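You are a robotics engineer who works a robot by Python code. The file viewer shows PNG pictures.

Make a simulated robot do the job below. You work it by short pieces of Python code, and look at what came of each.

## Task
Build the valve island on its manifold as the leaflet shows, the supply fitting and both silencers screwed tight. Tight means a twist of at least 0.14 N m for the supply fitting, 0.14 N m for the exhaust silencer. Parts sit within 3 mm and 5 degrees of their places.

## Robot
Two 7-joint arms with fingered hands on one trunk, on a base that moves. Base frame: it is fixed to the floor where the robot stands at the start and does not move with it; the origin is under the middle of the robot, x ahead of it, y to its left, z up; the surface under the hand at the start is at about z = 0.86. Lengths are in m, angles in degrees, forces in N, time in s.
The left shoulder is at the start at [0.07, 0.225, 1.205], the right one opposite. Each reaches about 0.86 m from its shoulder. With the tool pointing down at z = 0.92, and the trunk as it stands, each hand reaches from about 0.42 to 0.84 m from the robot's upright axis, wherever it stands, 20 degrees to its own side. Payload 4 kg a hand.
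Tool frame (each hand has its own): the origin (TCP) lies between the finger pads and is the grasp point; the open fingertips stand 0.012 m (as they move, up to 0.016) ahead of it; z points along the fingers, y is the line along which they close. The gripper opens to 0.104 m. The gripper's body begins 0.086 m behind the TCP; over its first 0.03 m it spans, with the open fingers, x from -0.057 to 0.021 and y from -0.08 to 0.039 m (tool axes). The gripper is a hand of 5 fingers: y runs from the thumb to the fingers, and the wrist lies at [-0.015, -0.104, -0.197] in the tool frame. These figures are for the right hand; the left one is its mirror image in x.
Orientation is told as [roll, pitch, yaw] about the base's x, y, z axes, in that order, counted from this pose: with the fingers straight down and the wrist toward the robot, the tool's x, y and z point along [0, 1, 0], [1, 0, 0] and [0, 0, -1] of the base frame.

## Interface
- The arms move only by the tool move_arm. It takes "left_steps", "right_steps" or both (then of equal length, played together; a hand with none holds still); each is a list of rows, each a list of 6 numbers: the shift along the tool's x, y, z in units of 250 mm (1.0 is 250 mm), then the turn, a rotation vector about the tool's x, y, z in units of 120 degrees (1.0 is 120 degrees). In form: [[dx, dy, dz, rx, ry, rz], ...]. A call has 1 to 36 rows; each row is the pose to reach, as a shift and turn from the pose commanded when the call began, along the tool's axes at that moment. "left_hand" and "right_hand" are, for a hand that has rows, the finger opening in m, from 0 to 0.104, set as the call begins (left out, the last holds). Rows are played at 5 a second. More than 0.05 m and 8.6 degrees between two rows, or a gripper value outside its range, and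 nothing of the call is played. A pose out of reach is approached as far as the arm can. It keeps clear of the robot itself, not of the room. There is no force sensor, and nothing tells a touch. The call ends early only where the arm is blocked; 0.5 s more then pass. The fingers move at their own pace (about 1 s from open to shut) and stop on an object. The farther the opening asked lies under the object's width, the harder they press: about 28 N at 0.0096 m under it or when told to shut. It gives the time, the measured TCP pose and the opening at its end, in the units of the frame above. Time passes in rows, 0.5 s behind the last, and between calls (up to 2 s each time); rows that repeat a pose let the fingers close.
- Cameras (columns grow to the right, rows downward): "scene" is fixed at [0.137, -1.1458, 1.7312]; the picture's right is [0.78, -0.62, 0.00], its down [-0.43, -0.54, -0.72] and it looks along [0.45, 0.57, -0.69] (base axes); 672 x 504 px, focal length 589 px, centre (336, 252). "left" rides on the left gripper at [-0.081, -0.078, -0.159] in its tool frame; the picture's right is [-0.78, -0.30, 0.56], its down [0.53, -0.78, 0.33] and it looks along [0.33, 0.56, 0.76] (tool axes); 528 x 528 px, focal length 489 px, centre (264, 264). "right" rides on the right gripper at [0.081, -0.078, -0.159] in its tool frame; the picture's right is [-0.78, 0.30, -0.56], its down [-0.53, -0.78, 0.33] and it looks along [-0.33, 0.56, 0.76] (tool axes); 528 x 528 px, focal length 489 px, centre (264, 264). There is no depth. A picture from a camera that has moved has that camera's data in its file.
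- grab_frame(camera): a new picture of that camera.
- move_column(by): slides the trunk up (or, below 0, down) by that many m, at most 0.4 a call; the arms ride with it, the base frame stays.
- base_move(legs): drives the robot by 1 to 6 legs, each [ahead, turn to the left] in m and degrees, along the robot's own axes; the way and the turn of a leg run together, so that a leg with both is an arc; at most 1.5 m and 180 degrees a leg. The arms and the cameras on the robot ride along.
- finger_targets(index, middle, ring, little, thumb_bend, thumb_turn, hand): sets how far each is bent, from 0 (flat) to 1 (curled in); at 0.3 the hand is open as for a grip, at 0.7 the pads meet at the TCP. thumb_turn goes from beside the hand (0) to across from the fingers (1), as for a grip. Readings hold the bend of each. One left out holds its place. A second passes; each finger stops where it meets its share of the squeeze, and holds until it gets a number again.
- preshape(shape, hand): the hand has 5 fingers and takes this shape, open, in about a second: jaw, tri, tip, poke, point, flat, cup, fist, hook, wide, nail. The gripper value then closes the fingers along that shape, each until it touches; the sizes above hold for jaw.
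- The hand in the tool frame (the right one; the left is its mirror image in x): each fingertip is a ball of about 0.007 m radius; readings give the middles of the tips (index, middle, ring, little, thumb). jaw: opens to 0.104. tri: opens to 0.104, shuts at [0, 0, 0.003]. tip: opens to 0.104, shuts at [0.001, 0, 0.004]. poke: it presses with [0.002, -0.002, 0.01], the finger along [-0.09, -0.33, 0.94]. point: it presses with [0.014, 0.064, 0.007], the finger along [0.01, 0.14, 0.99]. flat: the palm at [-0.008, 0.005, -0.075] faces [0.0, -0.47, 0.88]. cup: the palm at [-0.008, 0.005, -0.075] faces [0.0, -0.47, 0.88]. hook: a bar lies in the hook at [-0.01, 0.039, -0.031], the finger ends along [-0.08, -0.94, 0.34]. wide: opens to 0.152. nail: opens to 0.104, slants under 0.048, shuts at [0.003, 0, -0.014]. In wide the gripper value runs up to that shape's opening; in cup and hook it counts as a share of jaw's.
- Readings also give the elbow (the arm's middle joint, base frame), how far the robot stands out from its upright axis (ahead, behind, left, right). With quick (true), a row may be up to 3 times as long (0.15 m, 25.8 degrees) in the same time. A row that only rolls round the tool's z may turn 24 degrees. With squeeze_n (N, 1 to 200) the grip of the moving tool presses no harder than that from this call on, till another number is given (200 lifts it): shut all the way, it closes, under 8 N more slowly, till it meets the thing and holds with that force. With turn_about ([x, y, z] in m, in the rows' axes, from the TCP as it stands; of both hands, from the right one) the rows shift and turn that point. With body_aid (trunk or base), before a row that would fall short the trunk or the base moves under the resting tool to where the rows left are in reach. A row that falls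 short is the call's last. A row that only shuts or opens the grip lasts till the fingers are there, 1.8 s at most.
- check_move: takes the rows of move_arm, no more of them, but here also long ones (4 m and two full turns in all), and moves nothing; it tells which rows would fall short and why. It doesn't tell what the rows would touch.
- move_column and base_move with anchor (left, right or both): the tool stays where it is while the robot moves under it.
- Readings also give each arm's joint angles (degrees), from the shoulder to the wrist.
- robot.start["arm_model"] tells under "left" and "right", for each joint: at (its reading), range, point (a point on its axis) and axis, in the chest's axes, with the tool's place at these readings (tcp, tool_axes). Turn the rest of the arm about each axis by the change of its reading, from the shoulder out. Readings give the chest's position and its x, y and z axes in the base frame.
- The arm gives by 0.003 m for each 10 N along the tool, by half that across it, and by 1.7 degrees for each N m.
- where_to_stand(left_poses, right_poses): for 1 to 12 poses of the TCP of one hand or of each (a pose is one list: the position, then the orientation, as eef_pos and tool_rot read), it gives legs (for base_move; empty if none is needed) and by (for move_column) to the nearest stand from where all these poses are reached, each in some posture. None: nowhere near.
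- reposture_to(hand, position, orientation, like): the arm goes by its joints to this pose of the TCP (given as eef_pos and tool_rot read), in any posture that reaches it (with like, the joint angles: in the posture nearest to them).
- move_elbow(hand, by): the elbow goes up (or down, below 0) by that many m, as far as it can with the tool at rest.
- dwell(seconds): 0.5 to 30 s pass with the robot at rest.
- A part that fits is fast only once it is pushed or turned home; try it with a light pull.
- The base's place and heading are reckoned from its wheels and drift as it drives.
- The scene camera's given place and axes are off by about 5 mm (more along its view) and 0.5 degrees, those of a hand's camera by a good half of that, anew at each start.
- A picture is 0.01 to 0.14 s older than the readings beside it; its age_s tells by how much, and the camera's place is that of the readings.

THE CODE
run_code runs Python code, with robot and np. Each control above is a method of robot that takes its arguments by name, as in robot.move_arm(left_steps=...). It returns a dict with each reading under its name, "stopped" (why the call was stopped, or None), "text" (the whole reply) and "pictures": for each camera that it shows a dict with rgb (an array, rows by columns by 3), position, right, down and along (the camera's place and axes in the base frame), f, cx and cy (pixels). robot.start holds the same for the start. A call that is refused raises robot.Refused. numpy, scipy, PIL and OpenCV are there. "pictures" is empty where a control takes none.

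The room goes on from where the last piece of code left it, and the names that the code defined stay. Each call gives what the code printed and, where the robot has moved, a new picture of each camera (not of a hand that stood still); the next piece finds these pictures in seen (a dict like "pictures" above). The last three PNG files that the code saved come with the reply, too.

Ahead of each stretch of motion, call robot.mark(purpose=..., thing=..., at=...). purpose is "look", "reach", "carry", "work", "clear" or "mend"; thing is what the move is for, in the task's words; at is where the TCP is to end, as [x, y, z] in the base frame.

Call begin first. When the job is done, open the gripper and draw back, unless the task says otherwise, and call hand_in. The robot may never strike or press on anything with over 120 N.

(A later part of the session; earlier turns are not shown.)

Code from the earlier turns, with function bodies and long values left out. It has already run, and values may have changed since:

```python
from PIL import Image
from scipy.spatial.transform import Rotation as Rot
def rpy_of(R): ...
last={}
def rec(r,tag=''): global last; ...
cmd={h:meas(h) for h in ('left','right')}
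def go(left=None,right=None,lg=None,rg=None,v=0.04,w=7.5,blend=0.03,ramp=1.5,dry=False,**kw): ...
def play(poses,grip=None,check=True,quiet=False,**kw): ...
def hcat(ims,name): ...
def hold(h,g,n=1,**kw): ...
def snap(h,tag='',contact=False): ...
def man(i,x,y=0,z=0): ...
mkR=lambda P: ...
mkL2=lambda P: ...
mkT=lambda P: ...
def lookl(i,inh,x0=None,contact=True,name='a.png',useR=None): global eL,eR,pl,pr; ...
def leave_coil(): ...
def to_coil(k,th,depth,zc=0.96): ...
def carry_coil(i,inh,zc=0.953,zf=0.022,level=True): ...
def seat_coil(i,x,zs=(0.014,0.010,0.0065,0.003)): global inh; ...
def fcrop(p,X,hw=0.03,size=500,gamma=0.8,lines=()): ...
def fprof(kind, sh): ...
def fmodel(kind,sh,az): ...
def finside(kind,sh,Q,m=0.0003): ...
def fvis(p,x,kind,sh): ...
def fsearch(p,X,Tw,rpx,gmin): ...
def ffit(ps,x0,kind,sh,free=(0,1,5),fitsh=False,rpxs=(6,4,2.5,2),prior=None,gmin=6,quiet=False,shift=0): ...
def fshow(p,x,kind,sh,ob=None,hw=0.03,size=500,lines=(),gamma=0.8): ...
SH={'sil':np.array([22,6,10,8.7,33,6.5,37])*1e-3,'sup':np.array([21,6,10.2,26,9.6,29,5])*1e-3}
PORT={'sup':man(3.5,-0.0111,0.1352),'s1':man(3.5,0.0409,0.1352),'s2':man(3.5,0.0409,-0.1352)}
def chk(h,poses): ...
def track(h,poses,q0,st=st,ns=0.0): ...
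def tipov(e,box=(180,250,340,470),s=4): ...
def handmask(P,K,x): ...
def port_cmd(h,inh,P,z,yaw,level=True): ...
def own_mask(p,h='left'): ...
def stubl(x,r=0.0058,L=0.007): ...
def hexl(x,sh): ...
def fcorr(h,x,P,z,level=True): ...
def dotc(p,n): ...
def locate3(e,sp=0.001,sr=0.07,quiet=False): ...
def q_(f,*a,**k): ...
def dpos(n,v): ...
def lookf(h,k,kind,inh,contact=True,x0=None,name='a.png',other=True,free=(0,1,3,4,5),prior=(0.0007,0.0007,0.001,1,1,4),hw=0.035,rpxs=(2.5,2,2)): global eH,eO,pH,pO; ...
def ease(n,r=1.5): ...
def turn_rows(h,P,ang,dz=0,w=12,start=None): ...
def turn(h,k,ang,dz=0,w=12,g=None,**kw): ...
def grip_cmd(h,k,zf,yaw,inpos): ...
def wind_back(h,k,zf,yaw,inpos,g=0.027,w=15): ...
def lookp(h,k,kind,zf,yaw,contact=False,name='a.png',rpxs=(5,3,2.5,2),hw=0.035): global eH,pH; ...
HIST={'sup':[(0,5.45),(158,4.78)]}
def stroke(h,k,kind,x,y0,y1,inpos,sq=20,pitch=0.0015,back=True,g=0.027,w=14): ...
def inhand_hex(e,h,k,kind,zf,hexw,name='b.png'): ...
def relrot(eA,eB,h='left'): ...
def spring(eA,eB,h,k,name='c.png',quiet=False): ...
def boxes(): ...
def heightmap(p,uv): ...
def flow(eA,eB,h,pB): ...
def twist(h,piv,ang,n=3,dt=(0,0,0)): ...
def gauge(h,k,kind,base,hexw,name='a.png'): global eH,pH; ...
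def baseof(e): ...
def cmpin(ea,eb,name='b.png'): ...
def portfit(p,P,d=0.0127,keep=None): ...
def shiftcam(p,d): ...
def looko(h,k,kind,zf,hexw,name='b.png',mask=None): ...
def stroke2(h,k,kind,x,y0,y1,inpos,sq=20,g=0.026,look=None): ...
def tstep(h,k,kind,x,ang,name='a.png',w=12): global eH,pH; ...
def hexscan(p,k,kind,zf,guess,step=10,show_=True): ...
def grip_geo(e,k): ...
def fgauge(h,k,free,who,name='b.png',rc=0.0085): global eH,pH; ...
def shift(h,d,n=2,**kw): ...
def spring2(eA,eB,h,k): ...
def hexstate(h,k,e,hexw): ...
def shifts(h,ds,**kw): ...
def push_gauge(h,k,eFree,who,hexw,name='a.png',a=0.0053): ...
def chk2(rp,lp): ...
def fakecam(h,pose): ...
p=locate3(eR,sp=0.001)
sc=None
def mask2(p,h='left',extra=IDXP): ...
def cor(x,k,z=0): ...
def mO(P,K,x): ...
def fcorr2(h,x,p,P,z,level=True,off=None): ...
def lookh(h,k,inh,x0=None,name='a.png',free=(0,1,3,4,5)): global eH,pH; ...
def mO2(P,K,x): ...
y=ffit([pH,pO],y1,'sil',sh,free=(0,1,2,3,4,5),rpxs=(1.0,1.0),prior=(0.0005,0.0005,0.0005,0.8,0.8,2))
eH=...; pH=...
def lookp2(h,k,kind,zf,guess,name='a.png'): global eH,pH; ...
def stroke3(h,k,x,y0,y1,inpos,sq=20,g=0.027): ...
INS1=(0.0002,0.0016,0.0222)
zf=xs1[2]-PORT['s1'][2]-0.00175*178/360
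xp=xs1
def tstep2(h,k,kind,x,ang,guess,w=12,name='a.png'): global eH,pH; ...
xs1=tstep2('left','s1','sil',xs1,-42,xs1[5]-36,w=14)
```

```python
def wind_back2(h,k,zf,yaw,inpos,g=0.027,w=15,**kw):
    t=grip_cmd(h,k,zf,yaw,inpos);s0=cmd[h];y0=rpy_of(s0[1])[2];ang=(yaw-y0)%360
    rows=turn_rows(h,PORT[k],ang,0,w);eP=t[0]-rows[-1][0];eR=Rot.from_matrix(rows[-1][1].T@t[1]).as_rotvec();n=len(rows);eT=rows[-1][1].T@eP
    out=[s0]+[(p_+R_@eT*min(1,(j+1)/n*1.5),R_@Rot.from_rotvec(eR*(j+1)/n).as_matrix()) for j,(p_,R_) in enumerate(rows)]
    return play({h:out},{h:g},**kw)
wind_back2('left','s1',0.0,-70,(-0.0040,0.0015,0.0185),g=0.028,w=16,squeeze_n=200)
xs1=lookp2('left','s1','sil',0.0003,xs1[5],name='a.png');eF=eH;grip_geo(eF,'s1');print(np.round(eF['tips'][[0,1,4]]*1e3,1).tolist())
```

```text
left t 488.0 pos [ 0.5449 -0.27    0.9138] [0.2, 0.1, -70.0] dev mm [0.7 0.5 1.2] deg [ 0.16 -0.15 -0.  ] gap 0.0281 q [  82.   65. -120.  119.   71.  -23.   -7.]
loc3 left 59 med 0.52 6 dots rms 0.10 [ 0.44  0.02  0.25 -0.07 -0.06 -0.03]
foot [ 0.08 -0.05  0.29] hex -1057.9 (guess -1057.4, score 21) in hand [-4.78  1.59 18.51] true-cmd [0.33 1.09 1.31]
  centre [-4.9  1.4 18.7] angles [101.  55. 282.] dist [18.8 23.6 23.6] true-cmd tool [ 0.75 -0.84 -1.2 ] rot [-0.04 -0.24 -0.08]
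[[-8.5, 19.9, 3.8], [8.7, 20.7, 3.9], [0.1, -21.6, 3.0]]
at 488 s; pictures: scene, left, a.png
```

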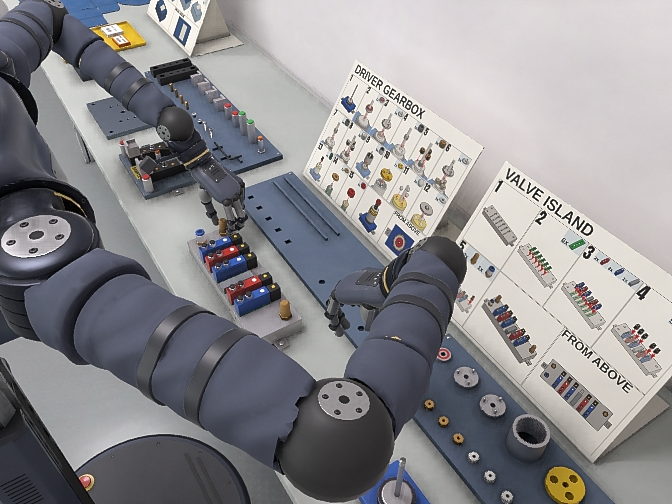

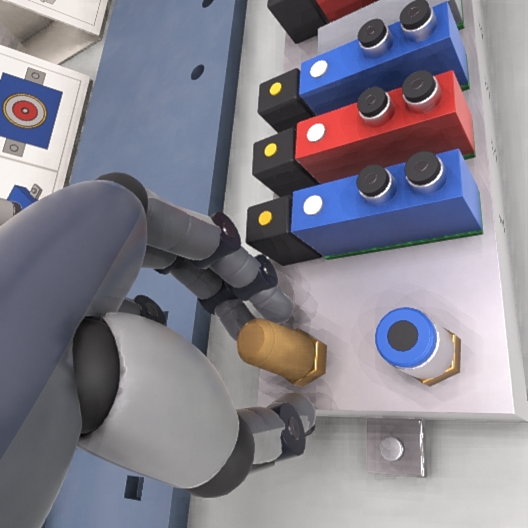

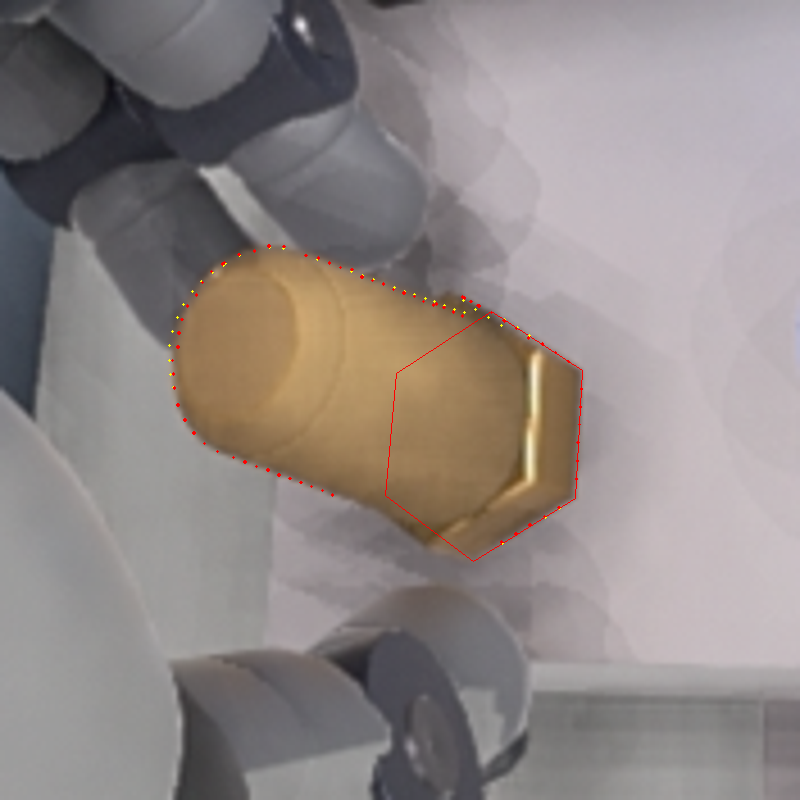

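```python
def pinch_gauge(h,k,eFree,hexw,name='a.png'):
    kind='sup' if k=='sup' else 'sil'
    e=snap(h,k+' tight',True);p=q_(locate3,e,sp=0.003,sr=0.15);pf=q_(locate3,eFree,sp=0.002,sr=0.1);R=p['tR'];p['fmask']=own_mask(p,h)
    dw=(p['tp']-e['cp'])-(pf['tp']-eFree['cp']);F=-(R.T@dw)*1e3/[0.15,0.15,0.3];c=R.T@(PORT[k]-p['tp']);T=e['tips'][[0,1,4]]-c
    rz=np.degrees(Rot.from_matrix(R@e['cR'].T).as_rotvec())[2]-np.degrees(Rot.from_matrix(pf['tR']@eFree['cR'].T).as_rotvec())[2]
    y=ffit([p],np.r_[PORT[k]+[0,0,0.0003],0,0,hexw],kind,SH[kind],free=(0,1,5),rpxs=(3,2,2),quiet=True,prior=(0.0004,0.0004,1,1,1,20));ob=ffit.ob[0]
    ya=rpy_of(e['cR'])[2];an=np.degrees(np.arctan2(T[:,1],T[:,0]))%360
    print('yaw %.1f hex %.1f'%(ya,y[5]),'centre',np.round(c*1e3,1),'F',np.round(F,1),'yaw give %.2f'%rz,'gauge %.3f'%(rz/1.7-(c[0]*F[1]-c[1]*F[0])))
    print('   tips',np.round(e['tips'][[0,1,4]]*1e3,1).tolist(),'angles',np.round(an),'world',np.round((ya+90-an)%360),'dist',np.round(np.hypot(T[:,0],T[:,1])*1e3,1),last[h+'_bend'])
    hcat([fshow(p,y,kind,SH[kind],ob,hw=0.035,size=800,lines=hexl(y,SH[kind])[:1]),tipov(e,box=(170,230,370,430) if h=='right' else (168,250,368,450),s=4)],name);return e
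rec(robot.finger_targets(index=0.8,thumb_bend=0.8,hand='left'),'s1 pinch')
e1=pinch_gauge('left','s1',eF,xs1[5])
```

```text
yaw -70.0 hex -1057.9 centre [-5.3  4.4 17.8] F [-2.7 19.  -3.2] yaw give -0.00 gauge 0.086
   tips [[-7.1, 17.9, 4.0], [8.7, 20.7, 3.9], [-0.7, -8.2, 1.9]] angles [ 97.  49. 290.] world [283. 331.  90.] dist [13.7 21.5 13.4] [0.62, 0.59, 0.95, 0.96, 0.67, 1.0]
at 489 s; pictures: scene, left, a.png
```

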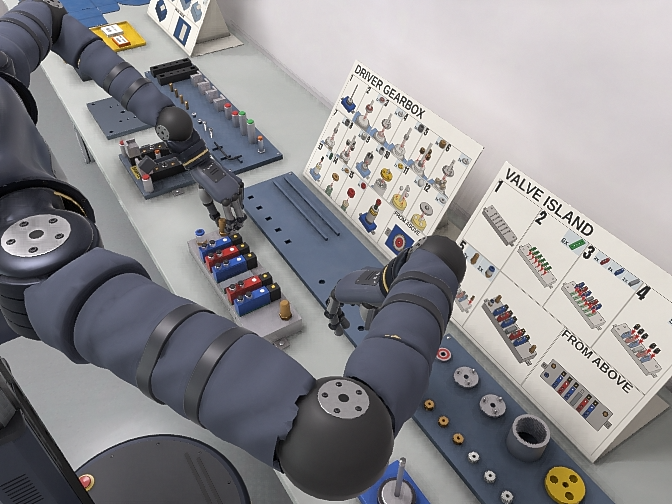

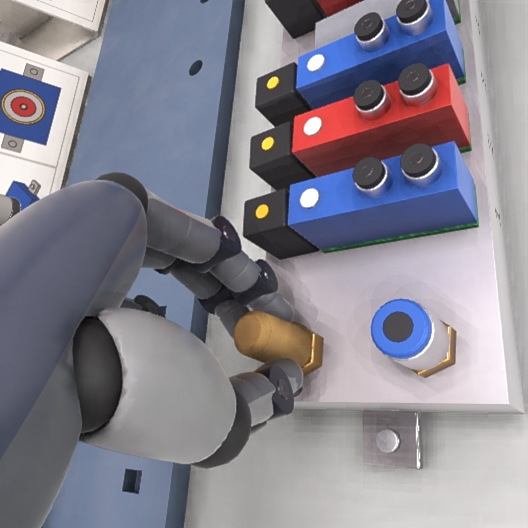

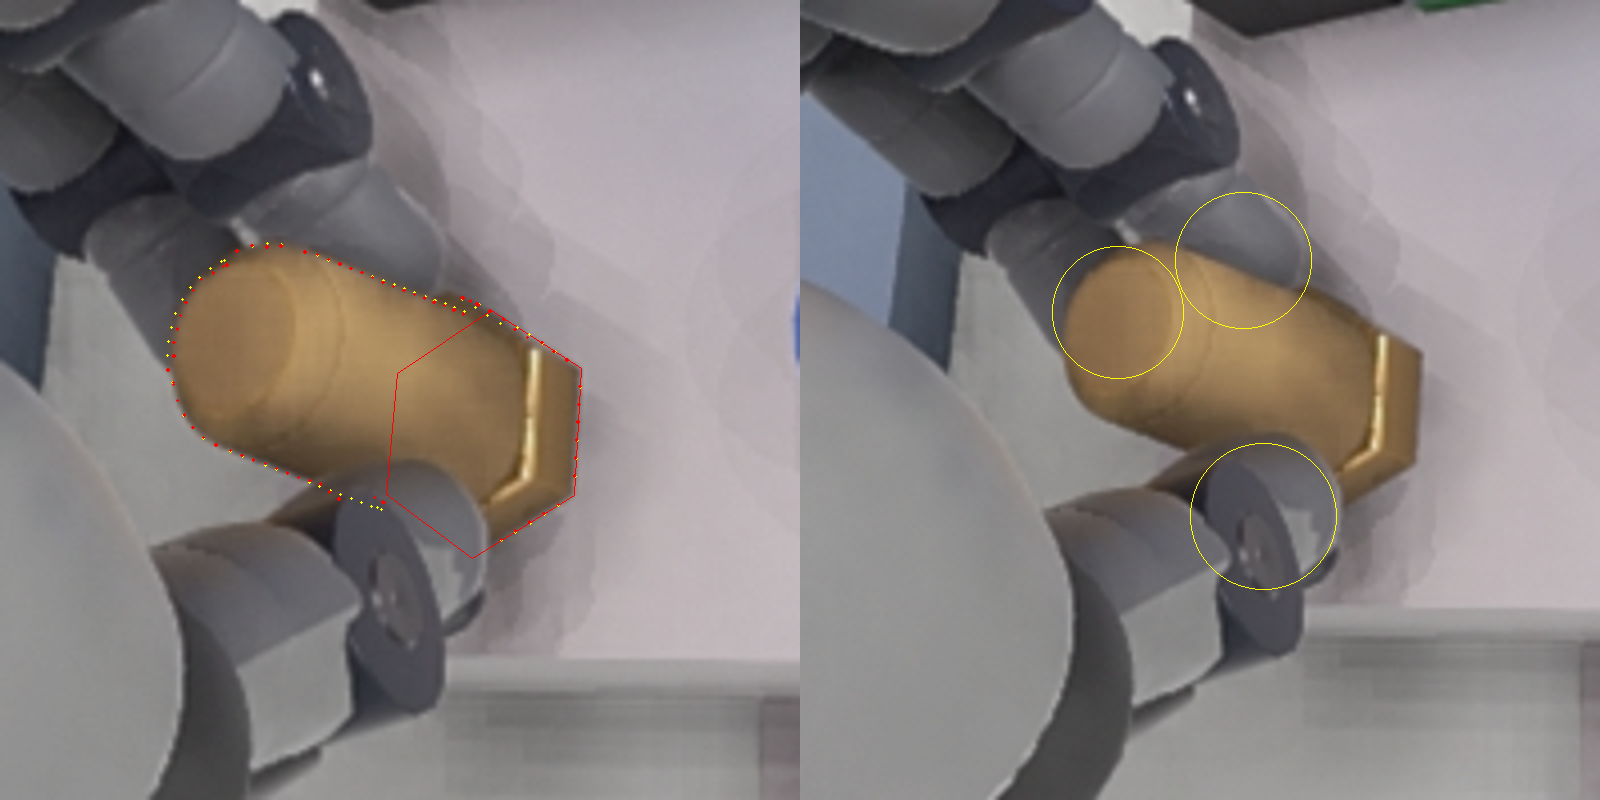

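```python
twist('left',(-0.0055,0.008,0),-22,n=4,dt=(0,-0.003,0))
e2=pinch_gauge('left','s1',eF,xs1[5])
```

```text
yaw -92.0 hex -1062.8 centre [-6.9  5.4 17.8] F [ 2.9  5.5 -3.3] yaw give 0.29 gauge 0.226
   tips [[-6.9, 19.0, 3.9], [8.7, 20.7, 3.9], [-5.9, -8.0, 1.4]] angles [ 90.  45. 274.] world [268. 313.  84.] dist [13.6 21.8 13.4] [0.61, 0.59, 0.95, 0.96, 0.67, 1.0]
at 490 s; pictures: scene, left, a.png
```

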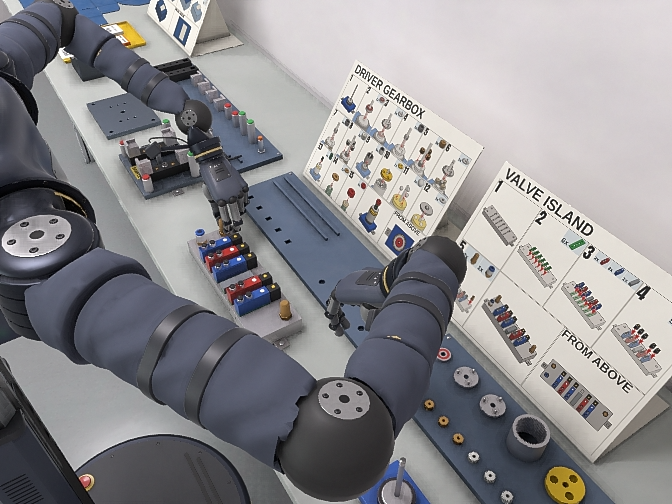

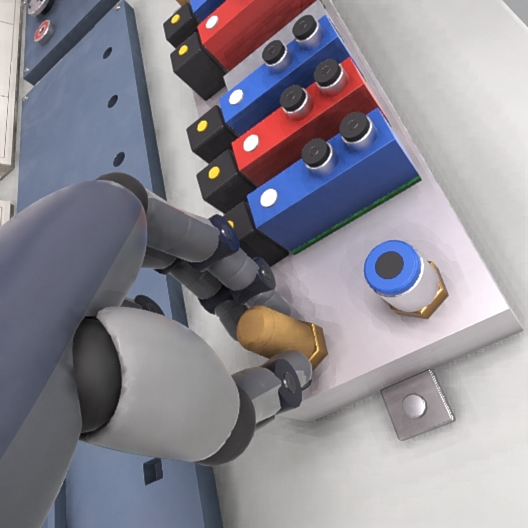

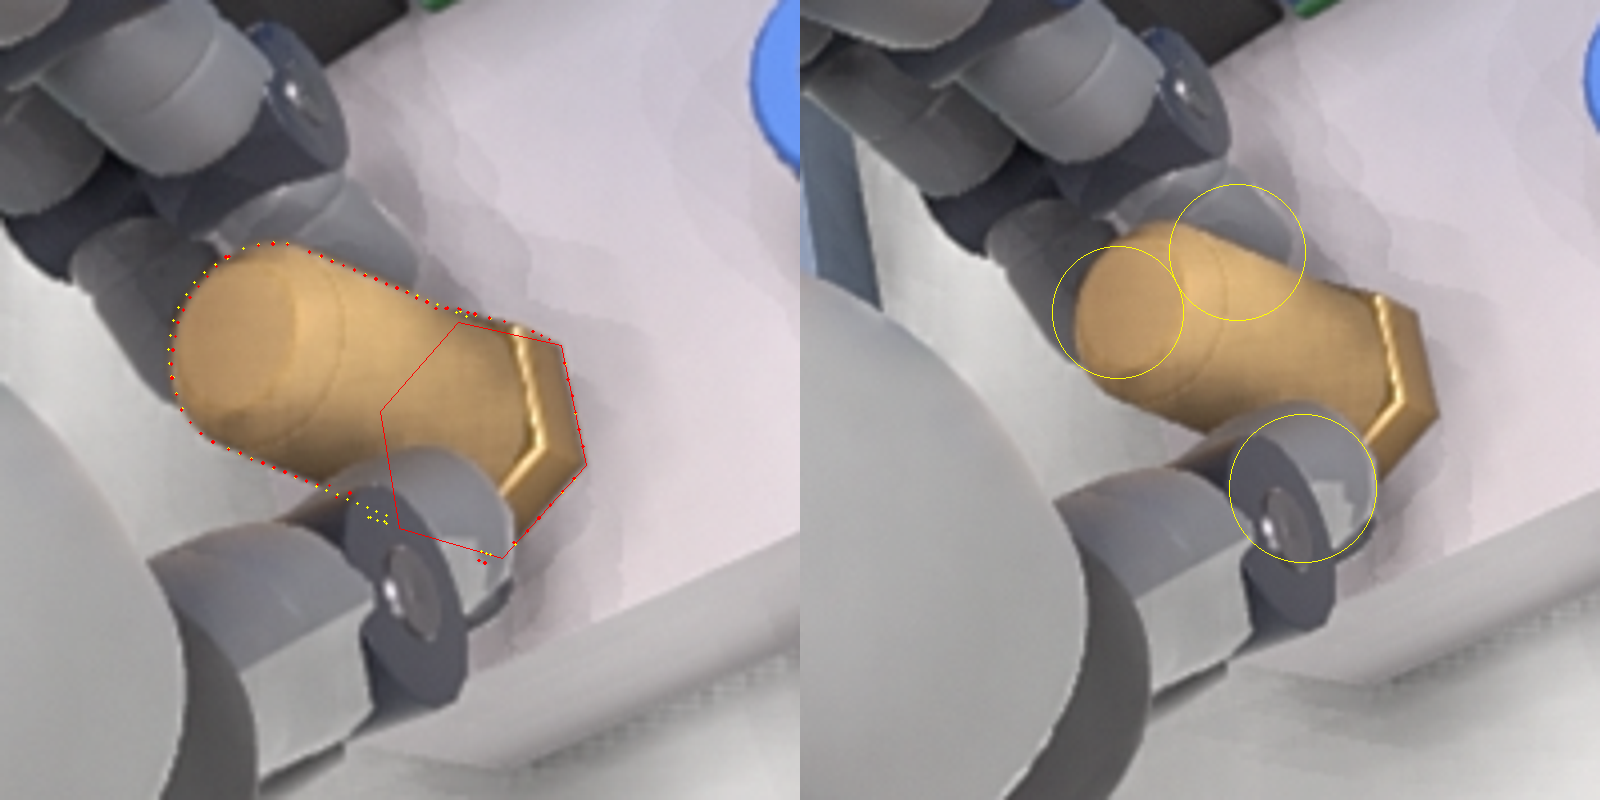

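```python
twist('left',(-0.0069,0.0054,0),-15,n=3,dt=(0,-0.001,0))
e3=pinch_gauge('left','s1',eF,-1063)
```

```text
yaw -107.0 hex -1065.2 centre [-7.7  5.6 17.6] F [-0.8 -0.4 -3.8] yaw give 0.40 gauge 0.224
   tips [[-7.5, 20.5, 4.1], [8.7, 20.7, 3.9], [-8.0, -6.3, 1.9]] angles [ 89.  43. 269.] world [254. 300.  74.] dist [14.9 22.3 11.9] [0.6, 0.59, 0.95, 0.96, 0.67, 0.98]
at 491 s; pictures: scene, left, a.png
```

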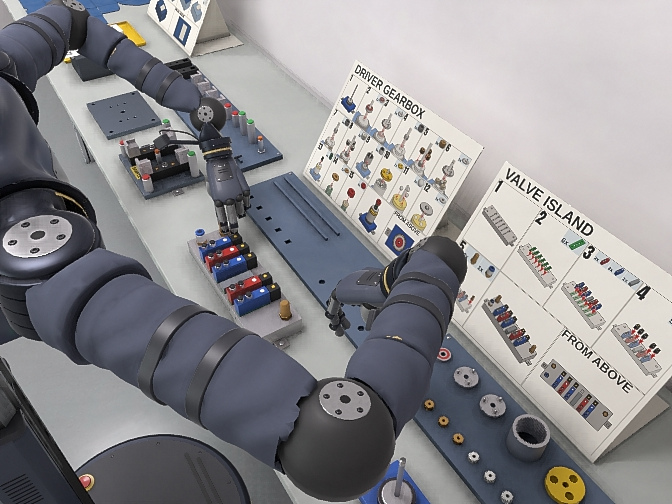

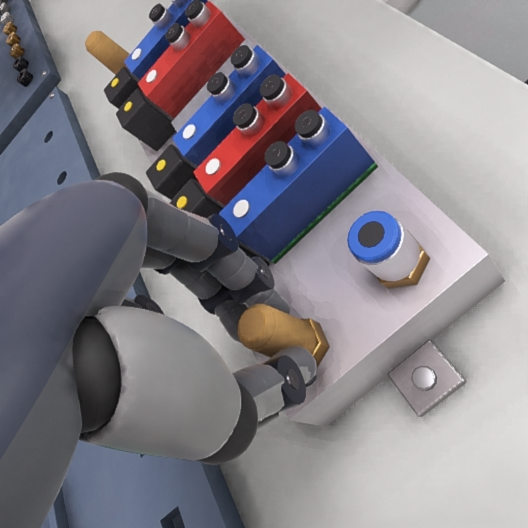

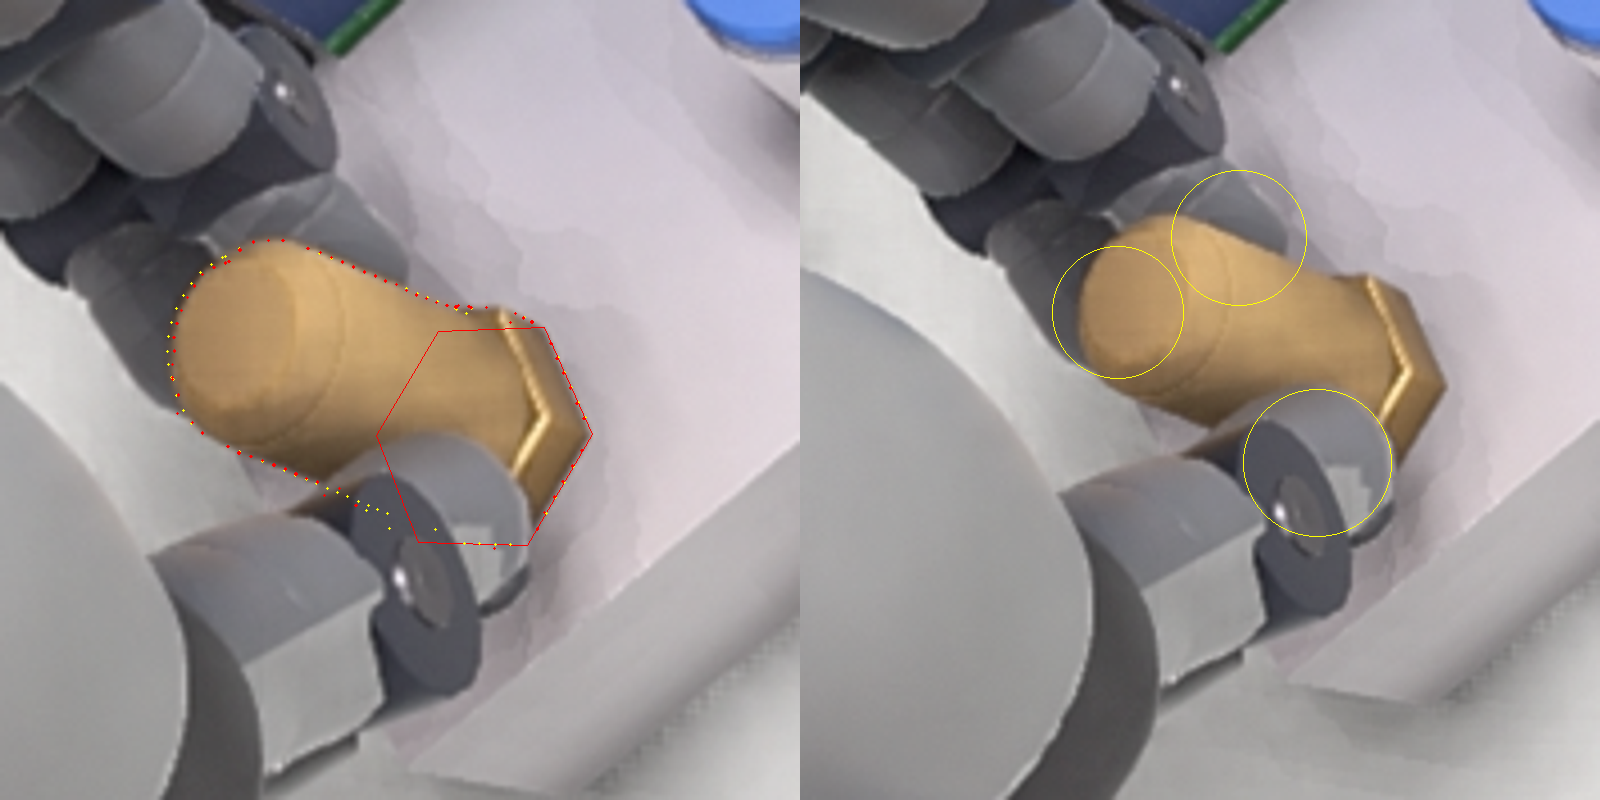

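```python
robot.mark(purpose='clear',thing='exhaust silencer (left)',at=[round(float(v),4) for v in cmd['left'][0]])
hold('left',0.032,n=2)
e4=pinch_gauge('left','s1',eF,-1065)
spring2(e3,e4,'left','s1')
p=q_(locate3,e4,sp=0.002);p['fmask']=own_mask(p,'left');sc,y,ob=hexscan(p,'s1','sil',0.0003,-1065,show_=False);print(sc,y[5])
sc,y,ob=hexscan(q_(locate3,e4,sp=0.002),'sup','sup',0.0003,19,show_=False);print('supply',sc,y[5])
```

```text
left t 493.1 pos [ 0.5498 -0.2662  0.9127] [0.0, -0.2, -107.0] dev mm [0.8 4.  0.1] deg [-0.19  0.06  0.  ] gap 0.035 q [  80.   58. -114.  105.  117.  -43.  -76.]
yaw -107.0 hex -1065.9 centre [-7.1  7.1 16.9] F [ 2.6  9.4 -6.3] yaw give 0.07 gauge 0.128
   tips [[-8.5, 22.8, 3.3], [10.0, 26.3, 3.1], [0.1, -23.6, 3.3]] angles [ 95.  48. 283.] world [248. 295.  60.] dist [15.7 25.7 31.6] [0.58, 0.56, 0.95, 0.96, 0.57, 1.0]
Traceback (most recent call last):
  File "code221", line 5, in <module>
    spring2(e3,e4,'left','s1')
    ~~~~~~~^^^^^^^^^^^^^^^^^^^
  File "code184", line 6, in spring2
    pB=q_(locate3,eB,sp=0.0015,sr=0.1);ub,ua=flow(eA,eB,h,pB);X=heightmap(pB,ub);tp=pB['tp'];R=pB['tR']
                                             ~~~~^^^^^^^^^^^^
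  File "code149", line 22, in flow
    ub,ua=_flow(eA,eB,h,pB);ok=np.isfinite(heightmap(pB,ub)).all(1);return ub[ok],ua[ok]
                                           ~~~~~~~~~^^^^^^^
  File "code149", line 10, in heightmap
    a=MAN['a'];M=np.array([e2(a),e2(a+90),[0,0,1.]]);c=manpt(3.5,0);out=[];Bx=np.array(boxes())
                           ~~^^^
TypeError: 'dict' object is not callable
at 493 s; pictures: scene, left, a.png
```

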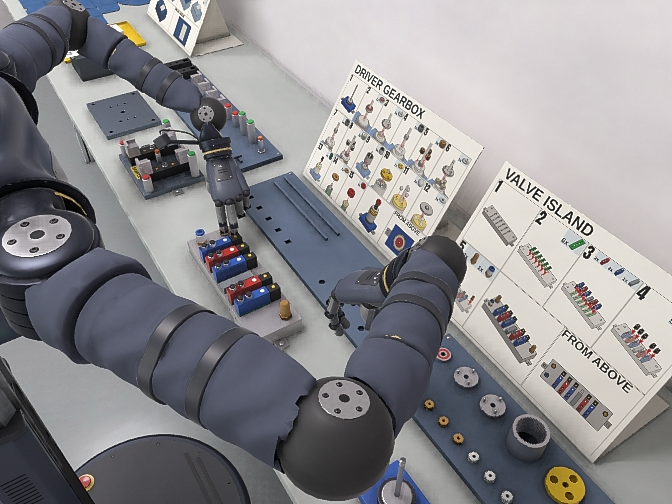

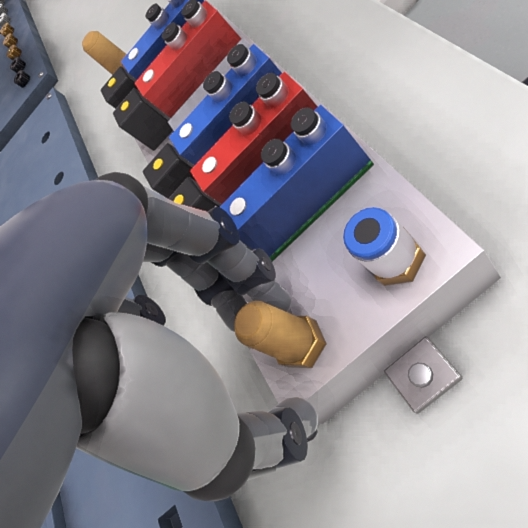

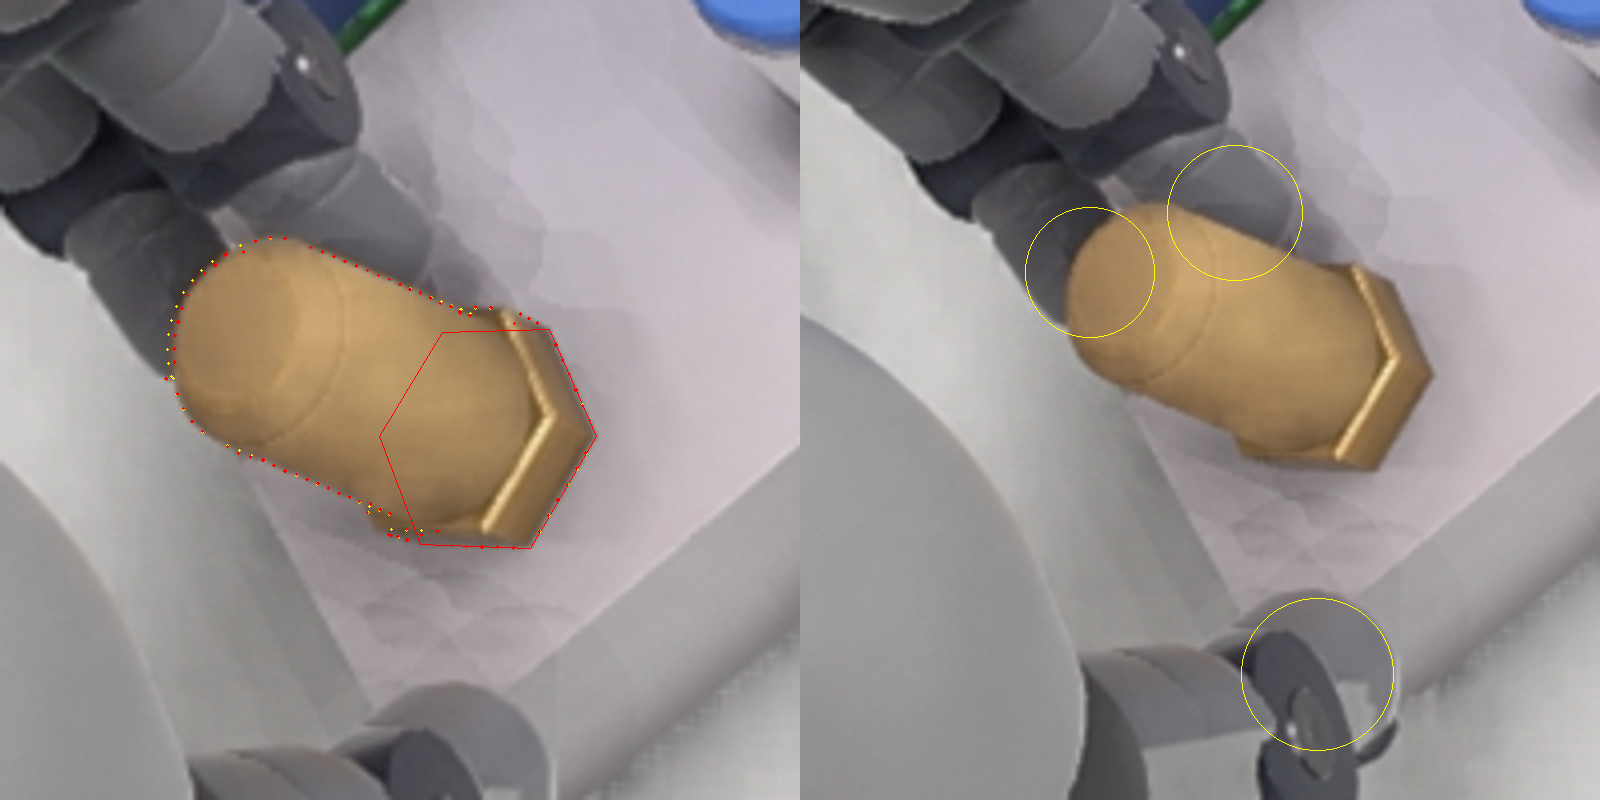

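```python
eS1b=e2
def e2(a): return np.array([np.cos(np.radians(a)),np.sin(np.radians(a)),0.])
print(np.round(man(1,0.01)-man(1,0),4))
spring2(e3,e4,'left','s1')
robot.mark(purpose='clear',thing='exhaust silencer (left)',at=[round(float(v),4) for v in cmd['left'][0]+cmd['left'][1]@np.array([-0.005,0.002,-0.05])])
shifts('left',[(-3,1,-1),(-5,2,-5),(-5,2,-17),(-5,2,-36),(-5,2,-50)],left_hand=0.028)
e5=snap('left','s1 after');p=locate3(e5,sp=0.001);print({n:np.round(r_,2).tolist() for n,r_ in zip(locate3.o,locate3.r)})
p['fmask']=own_mask(p,'left');sc,y,ob=hexscan(p,'s1','sil',0.0003,-1065,show_=False);print('s1',sc,y[5])
im1=fshow(p,y,'sil',SH['sil'],ob,hw=0.035,size=800,lines=hexl(y,SH['sil'])[:1])
del p['fmask'];sc,y,ob=hexscan(p,'sup','sup',0.0003,19,show_=False);print('supply',sc,y[5])
hcat([im1,fshow(p,y,'sup',SH['sup'],ob,hw=0.035,size=800,lines=hexl(y,SH['sup'])[:1])],'a.png')
Image.fromarray(e5['rgb']).resize((1056,1056),Image.LANCZOS).save('b.png')
```

```text
[ 0.0099 -0.001   0.    ]
283 vs 284 inl 45/105 F [-3.  -9.7  2.6] rot [-0.039  0.161 -0.331] centre [-7.5  5.7] gauge twist 0.105 single-contact twist (i,m,t) [ 0.025 -0.043 -0.023]
loc3 left 89 med 0.24 7 dots rms 0.07 [ 0.11 -0.66 -0.46 -0.07 -0.05 -0.  ]
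{'w1': [0.15, -0.04], 'w2': [0.04, -0.03], 'w3': [-0.09, -0.1], 'w5': [0.05, -0.07], 'y5': [-0.03, 0.08], 'w6': [0.09, -0.02], 'y6': [-0.02, -0.01]}
s1 30.149230480434763 -1065.4881411338808
supply 25.253248525209056 17.79826262363582
at 495 s; pictures: scene, left, a.png, b.png
```

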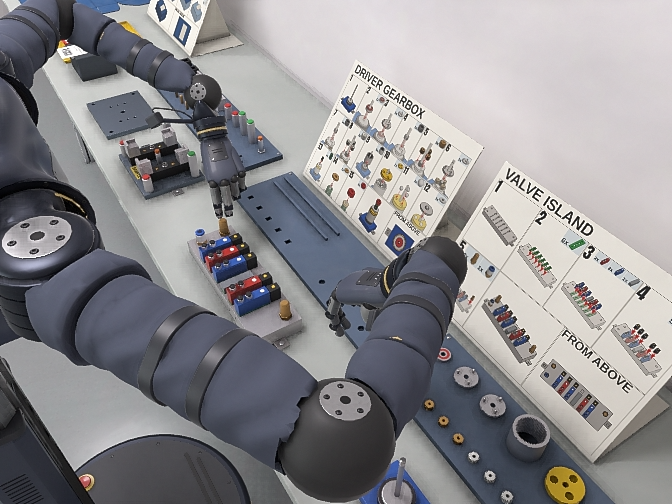

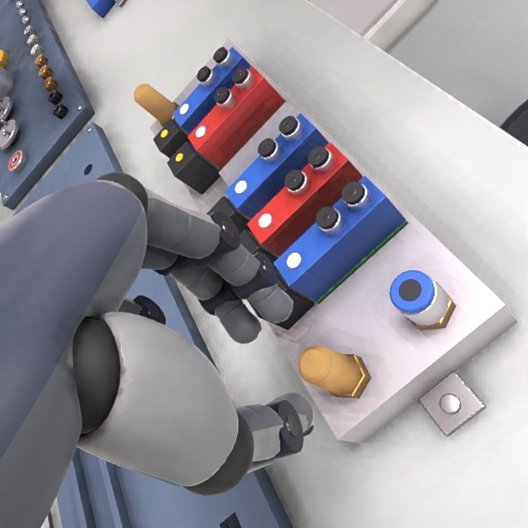

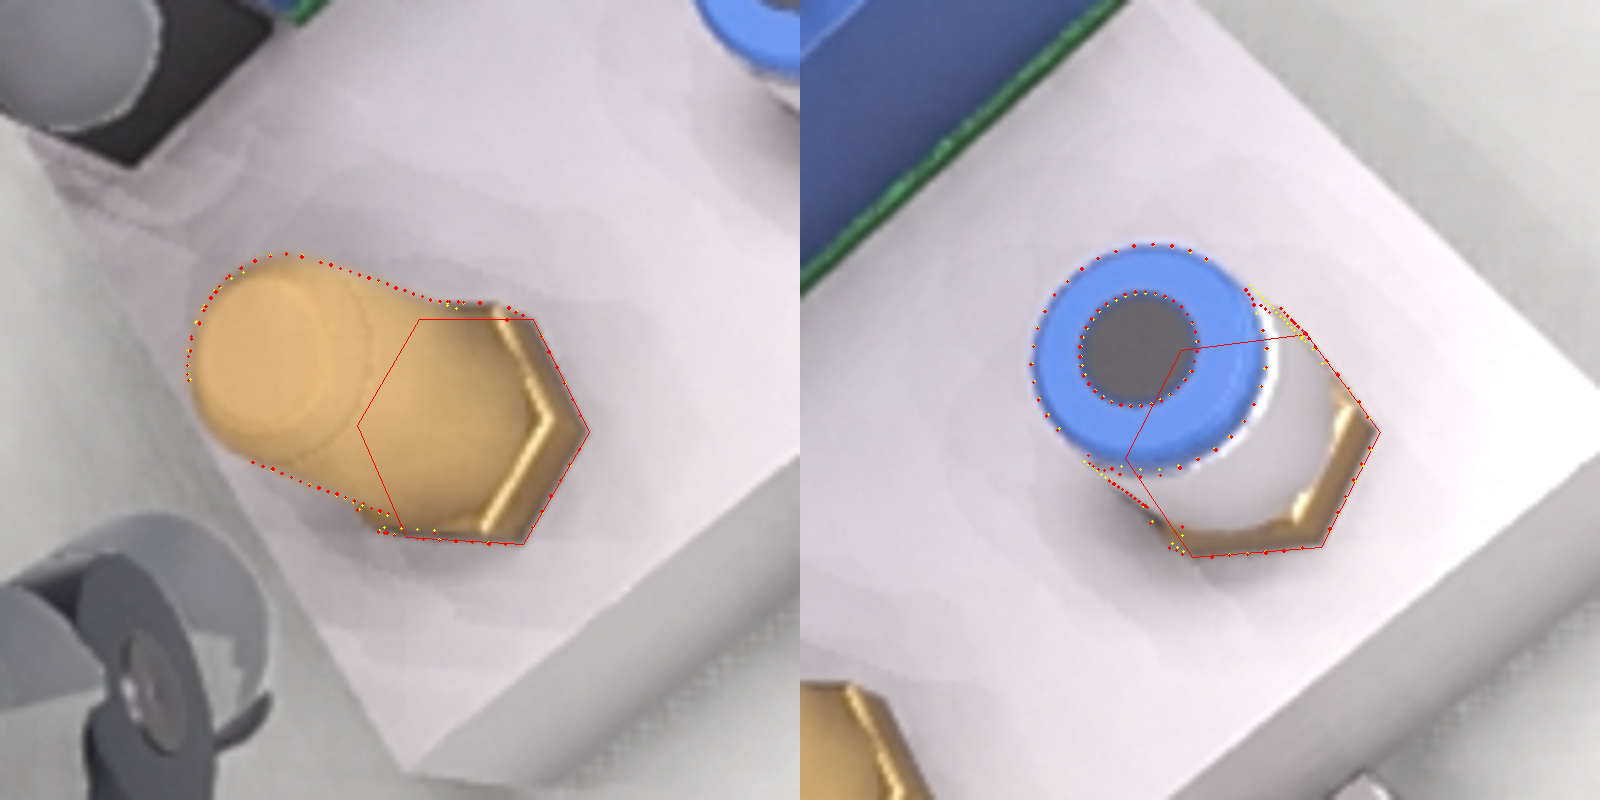

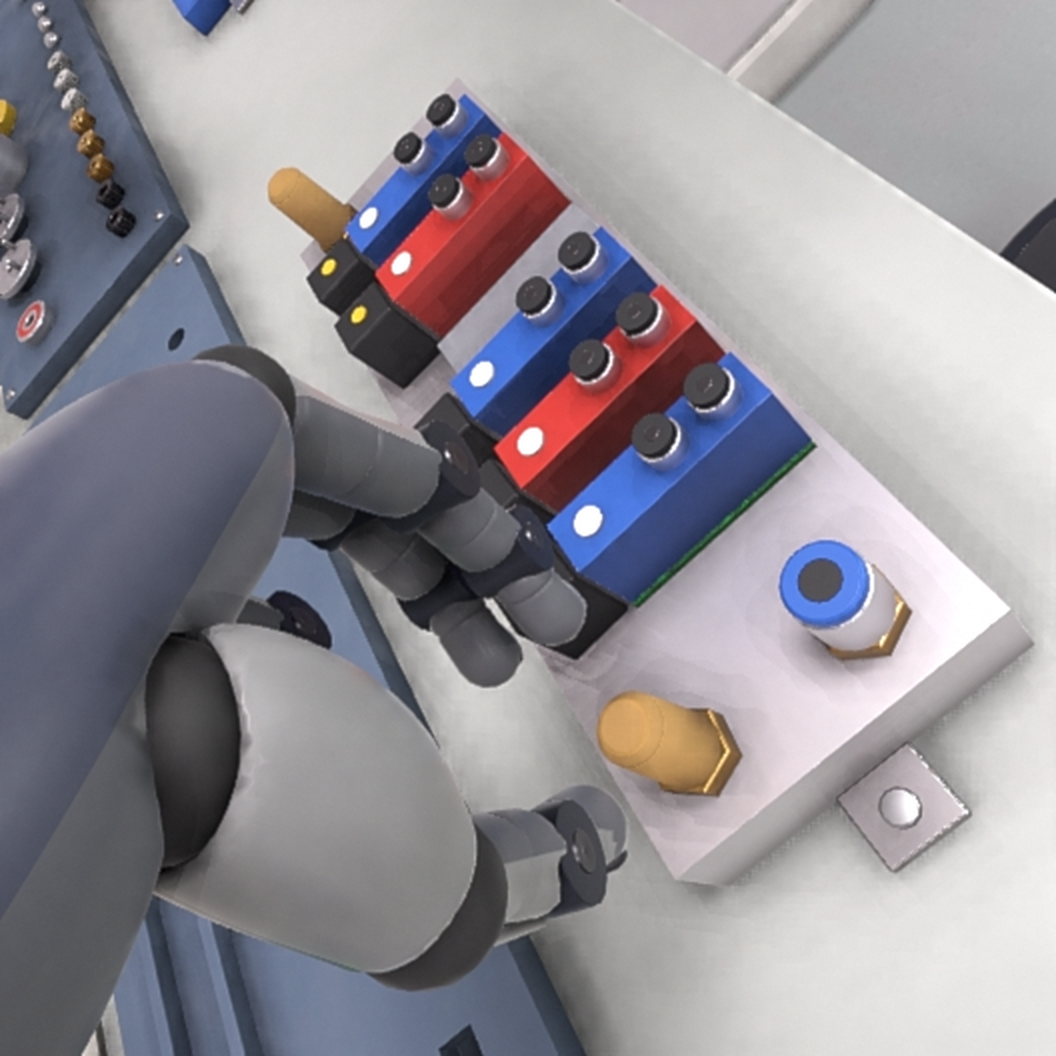

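```python
t=grip_cmd('left','sup',0.0,-70,(-0.0043,0.0015,0.0198))
robot.mark(purpose='reach',thing='supply fitting',at=[round(float(v),4) for v in t[0]])
go(left=[(t[0]+[0.004,0,0.040],t[1]),(t[0]+[0,0,0.016],t[1]),t],v=0.018,w=8,blend=0.012)
eF=snap('left','sup free');pF=locate3(eF,sp=0.001);pF['fmask']=own_mask(pF,'left');grip_geo(eF,'sup');print(np.round(eF['tips'][[0,1,4]]*1e3,1).tolist(),{n:np.round(r_,2).tolist() for n,r_ in zip(locate3.o,locate3.r)})
sc,ysup,ob=hexscan(pF,'sup','sup',0.0003,19,show_=False);print('supply',sc,ysup[5])
fshow(pF,ysup,'sup',SH['sup'],ob,hw=0.035,size=800,lines=hexl(ysup,SH['sup'])[:1]).save('a.png')
```

```text
left t 496.7 pos [ 0.4922 -0.2648  0.9138] [-0.1, 0.0, -70.1] dev mm [-0.4  0.3 -0.1] deg [-0.03  0.09 -0.1 ] gap 0.0266 q [  76.   71. -120.  127.   55.  -24.    4.]
loc3 left 58 med 0.28 5 dots rms 0.06 [-0.51 -0.65 -0.51 -0.01 -0.03  0.04]
  centre [-3.5  1.1 19.2] angles [102.  58. 281.] dist [20.4 23.7 23.4] true-cmd tool [-0.9  -0.48 -0.38] rot [-0.04  0.   -0.09]
[[-7.6, 21.1, 4.8], [9.0, 21.2, 3.9], [0.9, -21.9, 2.8]] {'w2': [-0.0, 0.1], 'y2': [-0.02, -0.12], 'w3': [-0.01, 0.05], 'y3': [0.04, -0.08], 'y5': [0.02, 0.01]}
supply 21.635830744633388 18.952555204918585
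at 497 s; pictures: scene, left, a.png
```

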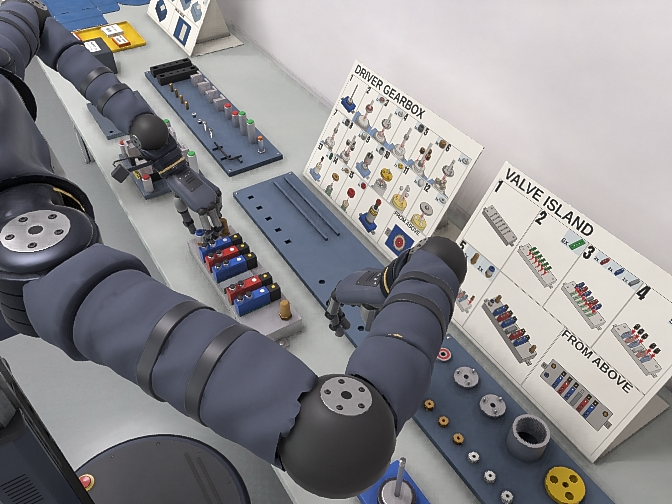

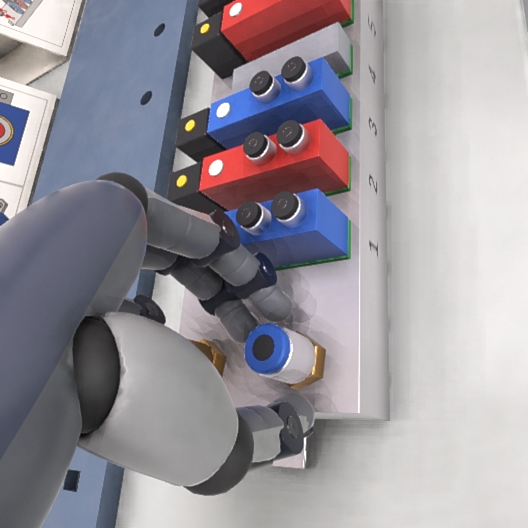

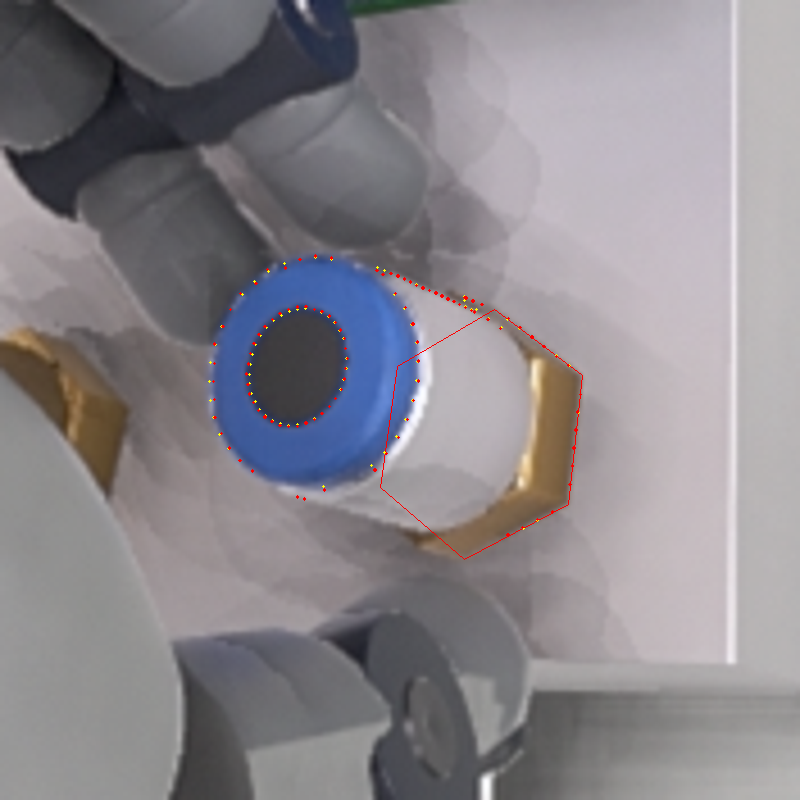

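```python
robot.mark(purpose='work',thing='supply fitting',at=[round(float(v),4) for v in cmd['left'][0]])
rec(robot.finger_targets(index=0.8,thumb_bend=0.8,hand='left'),'sup pinch')
u1=pinch_gauge('left','sup',eF,19,'b.png')
th=u1['tips'][4]
if th[0]<0.003:
    twist('left',(-0.0045,0.008,0),-22,n=4,dt=(0.0013,-0.003,0))
    u2=pinch_gauge('left','sup',eF,17)
```

```text
yaw -70.0 hex 19.6 centre [-4.4  5.4 18.1] F [-5.8 28.3 -3.8] yaw give 0.15 gauge 0.181
   tips [[-7.6, 19.0, 3.6], [9.0, 21.2, 3.9], [-0.8, -8.1, 2.1]] angles [103.  50. 285.] world [277. 330.  95.] dist [14.  20.7 14. ] [0.6, 0.59, 0.95, 0.96, 0.67, 1.0]
yaw -92.0 hex 17.9 centre [-6.7  7.  18.2] F [ 4.5 18.8 -3.4] yaw give 0.38 gauge 0.381
   tips [[-6.5, 21.3, 2.9], [9.0, 21.2, 3.9], [-6.5, -6.3, 2.1]] angles [ 89.  42. 271.] world [269. 316.  87.] dist [14.3 21.2 13.3] [0.59, 0.59, 0.95, 0.96, 0.68, 0.99]
at 499 s; pictures: scene, left, b.png, a.png
```

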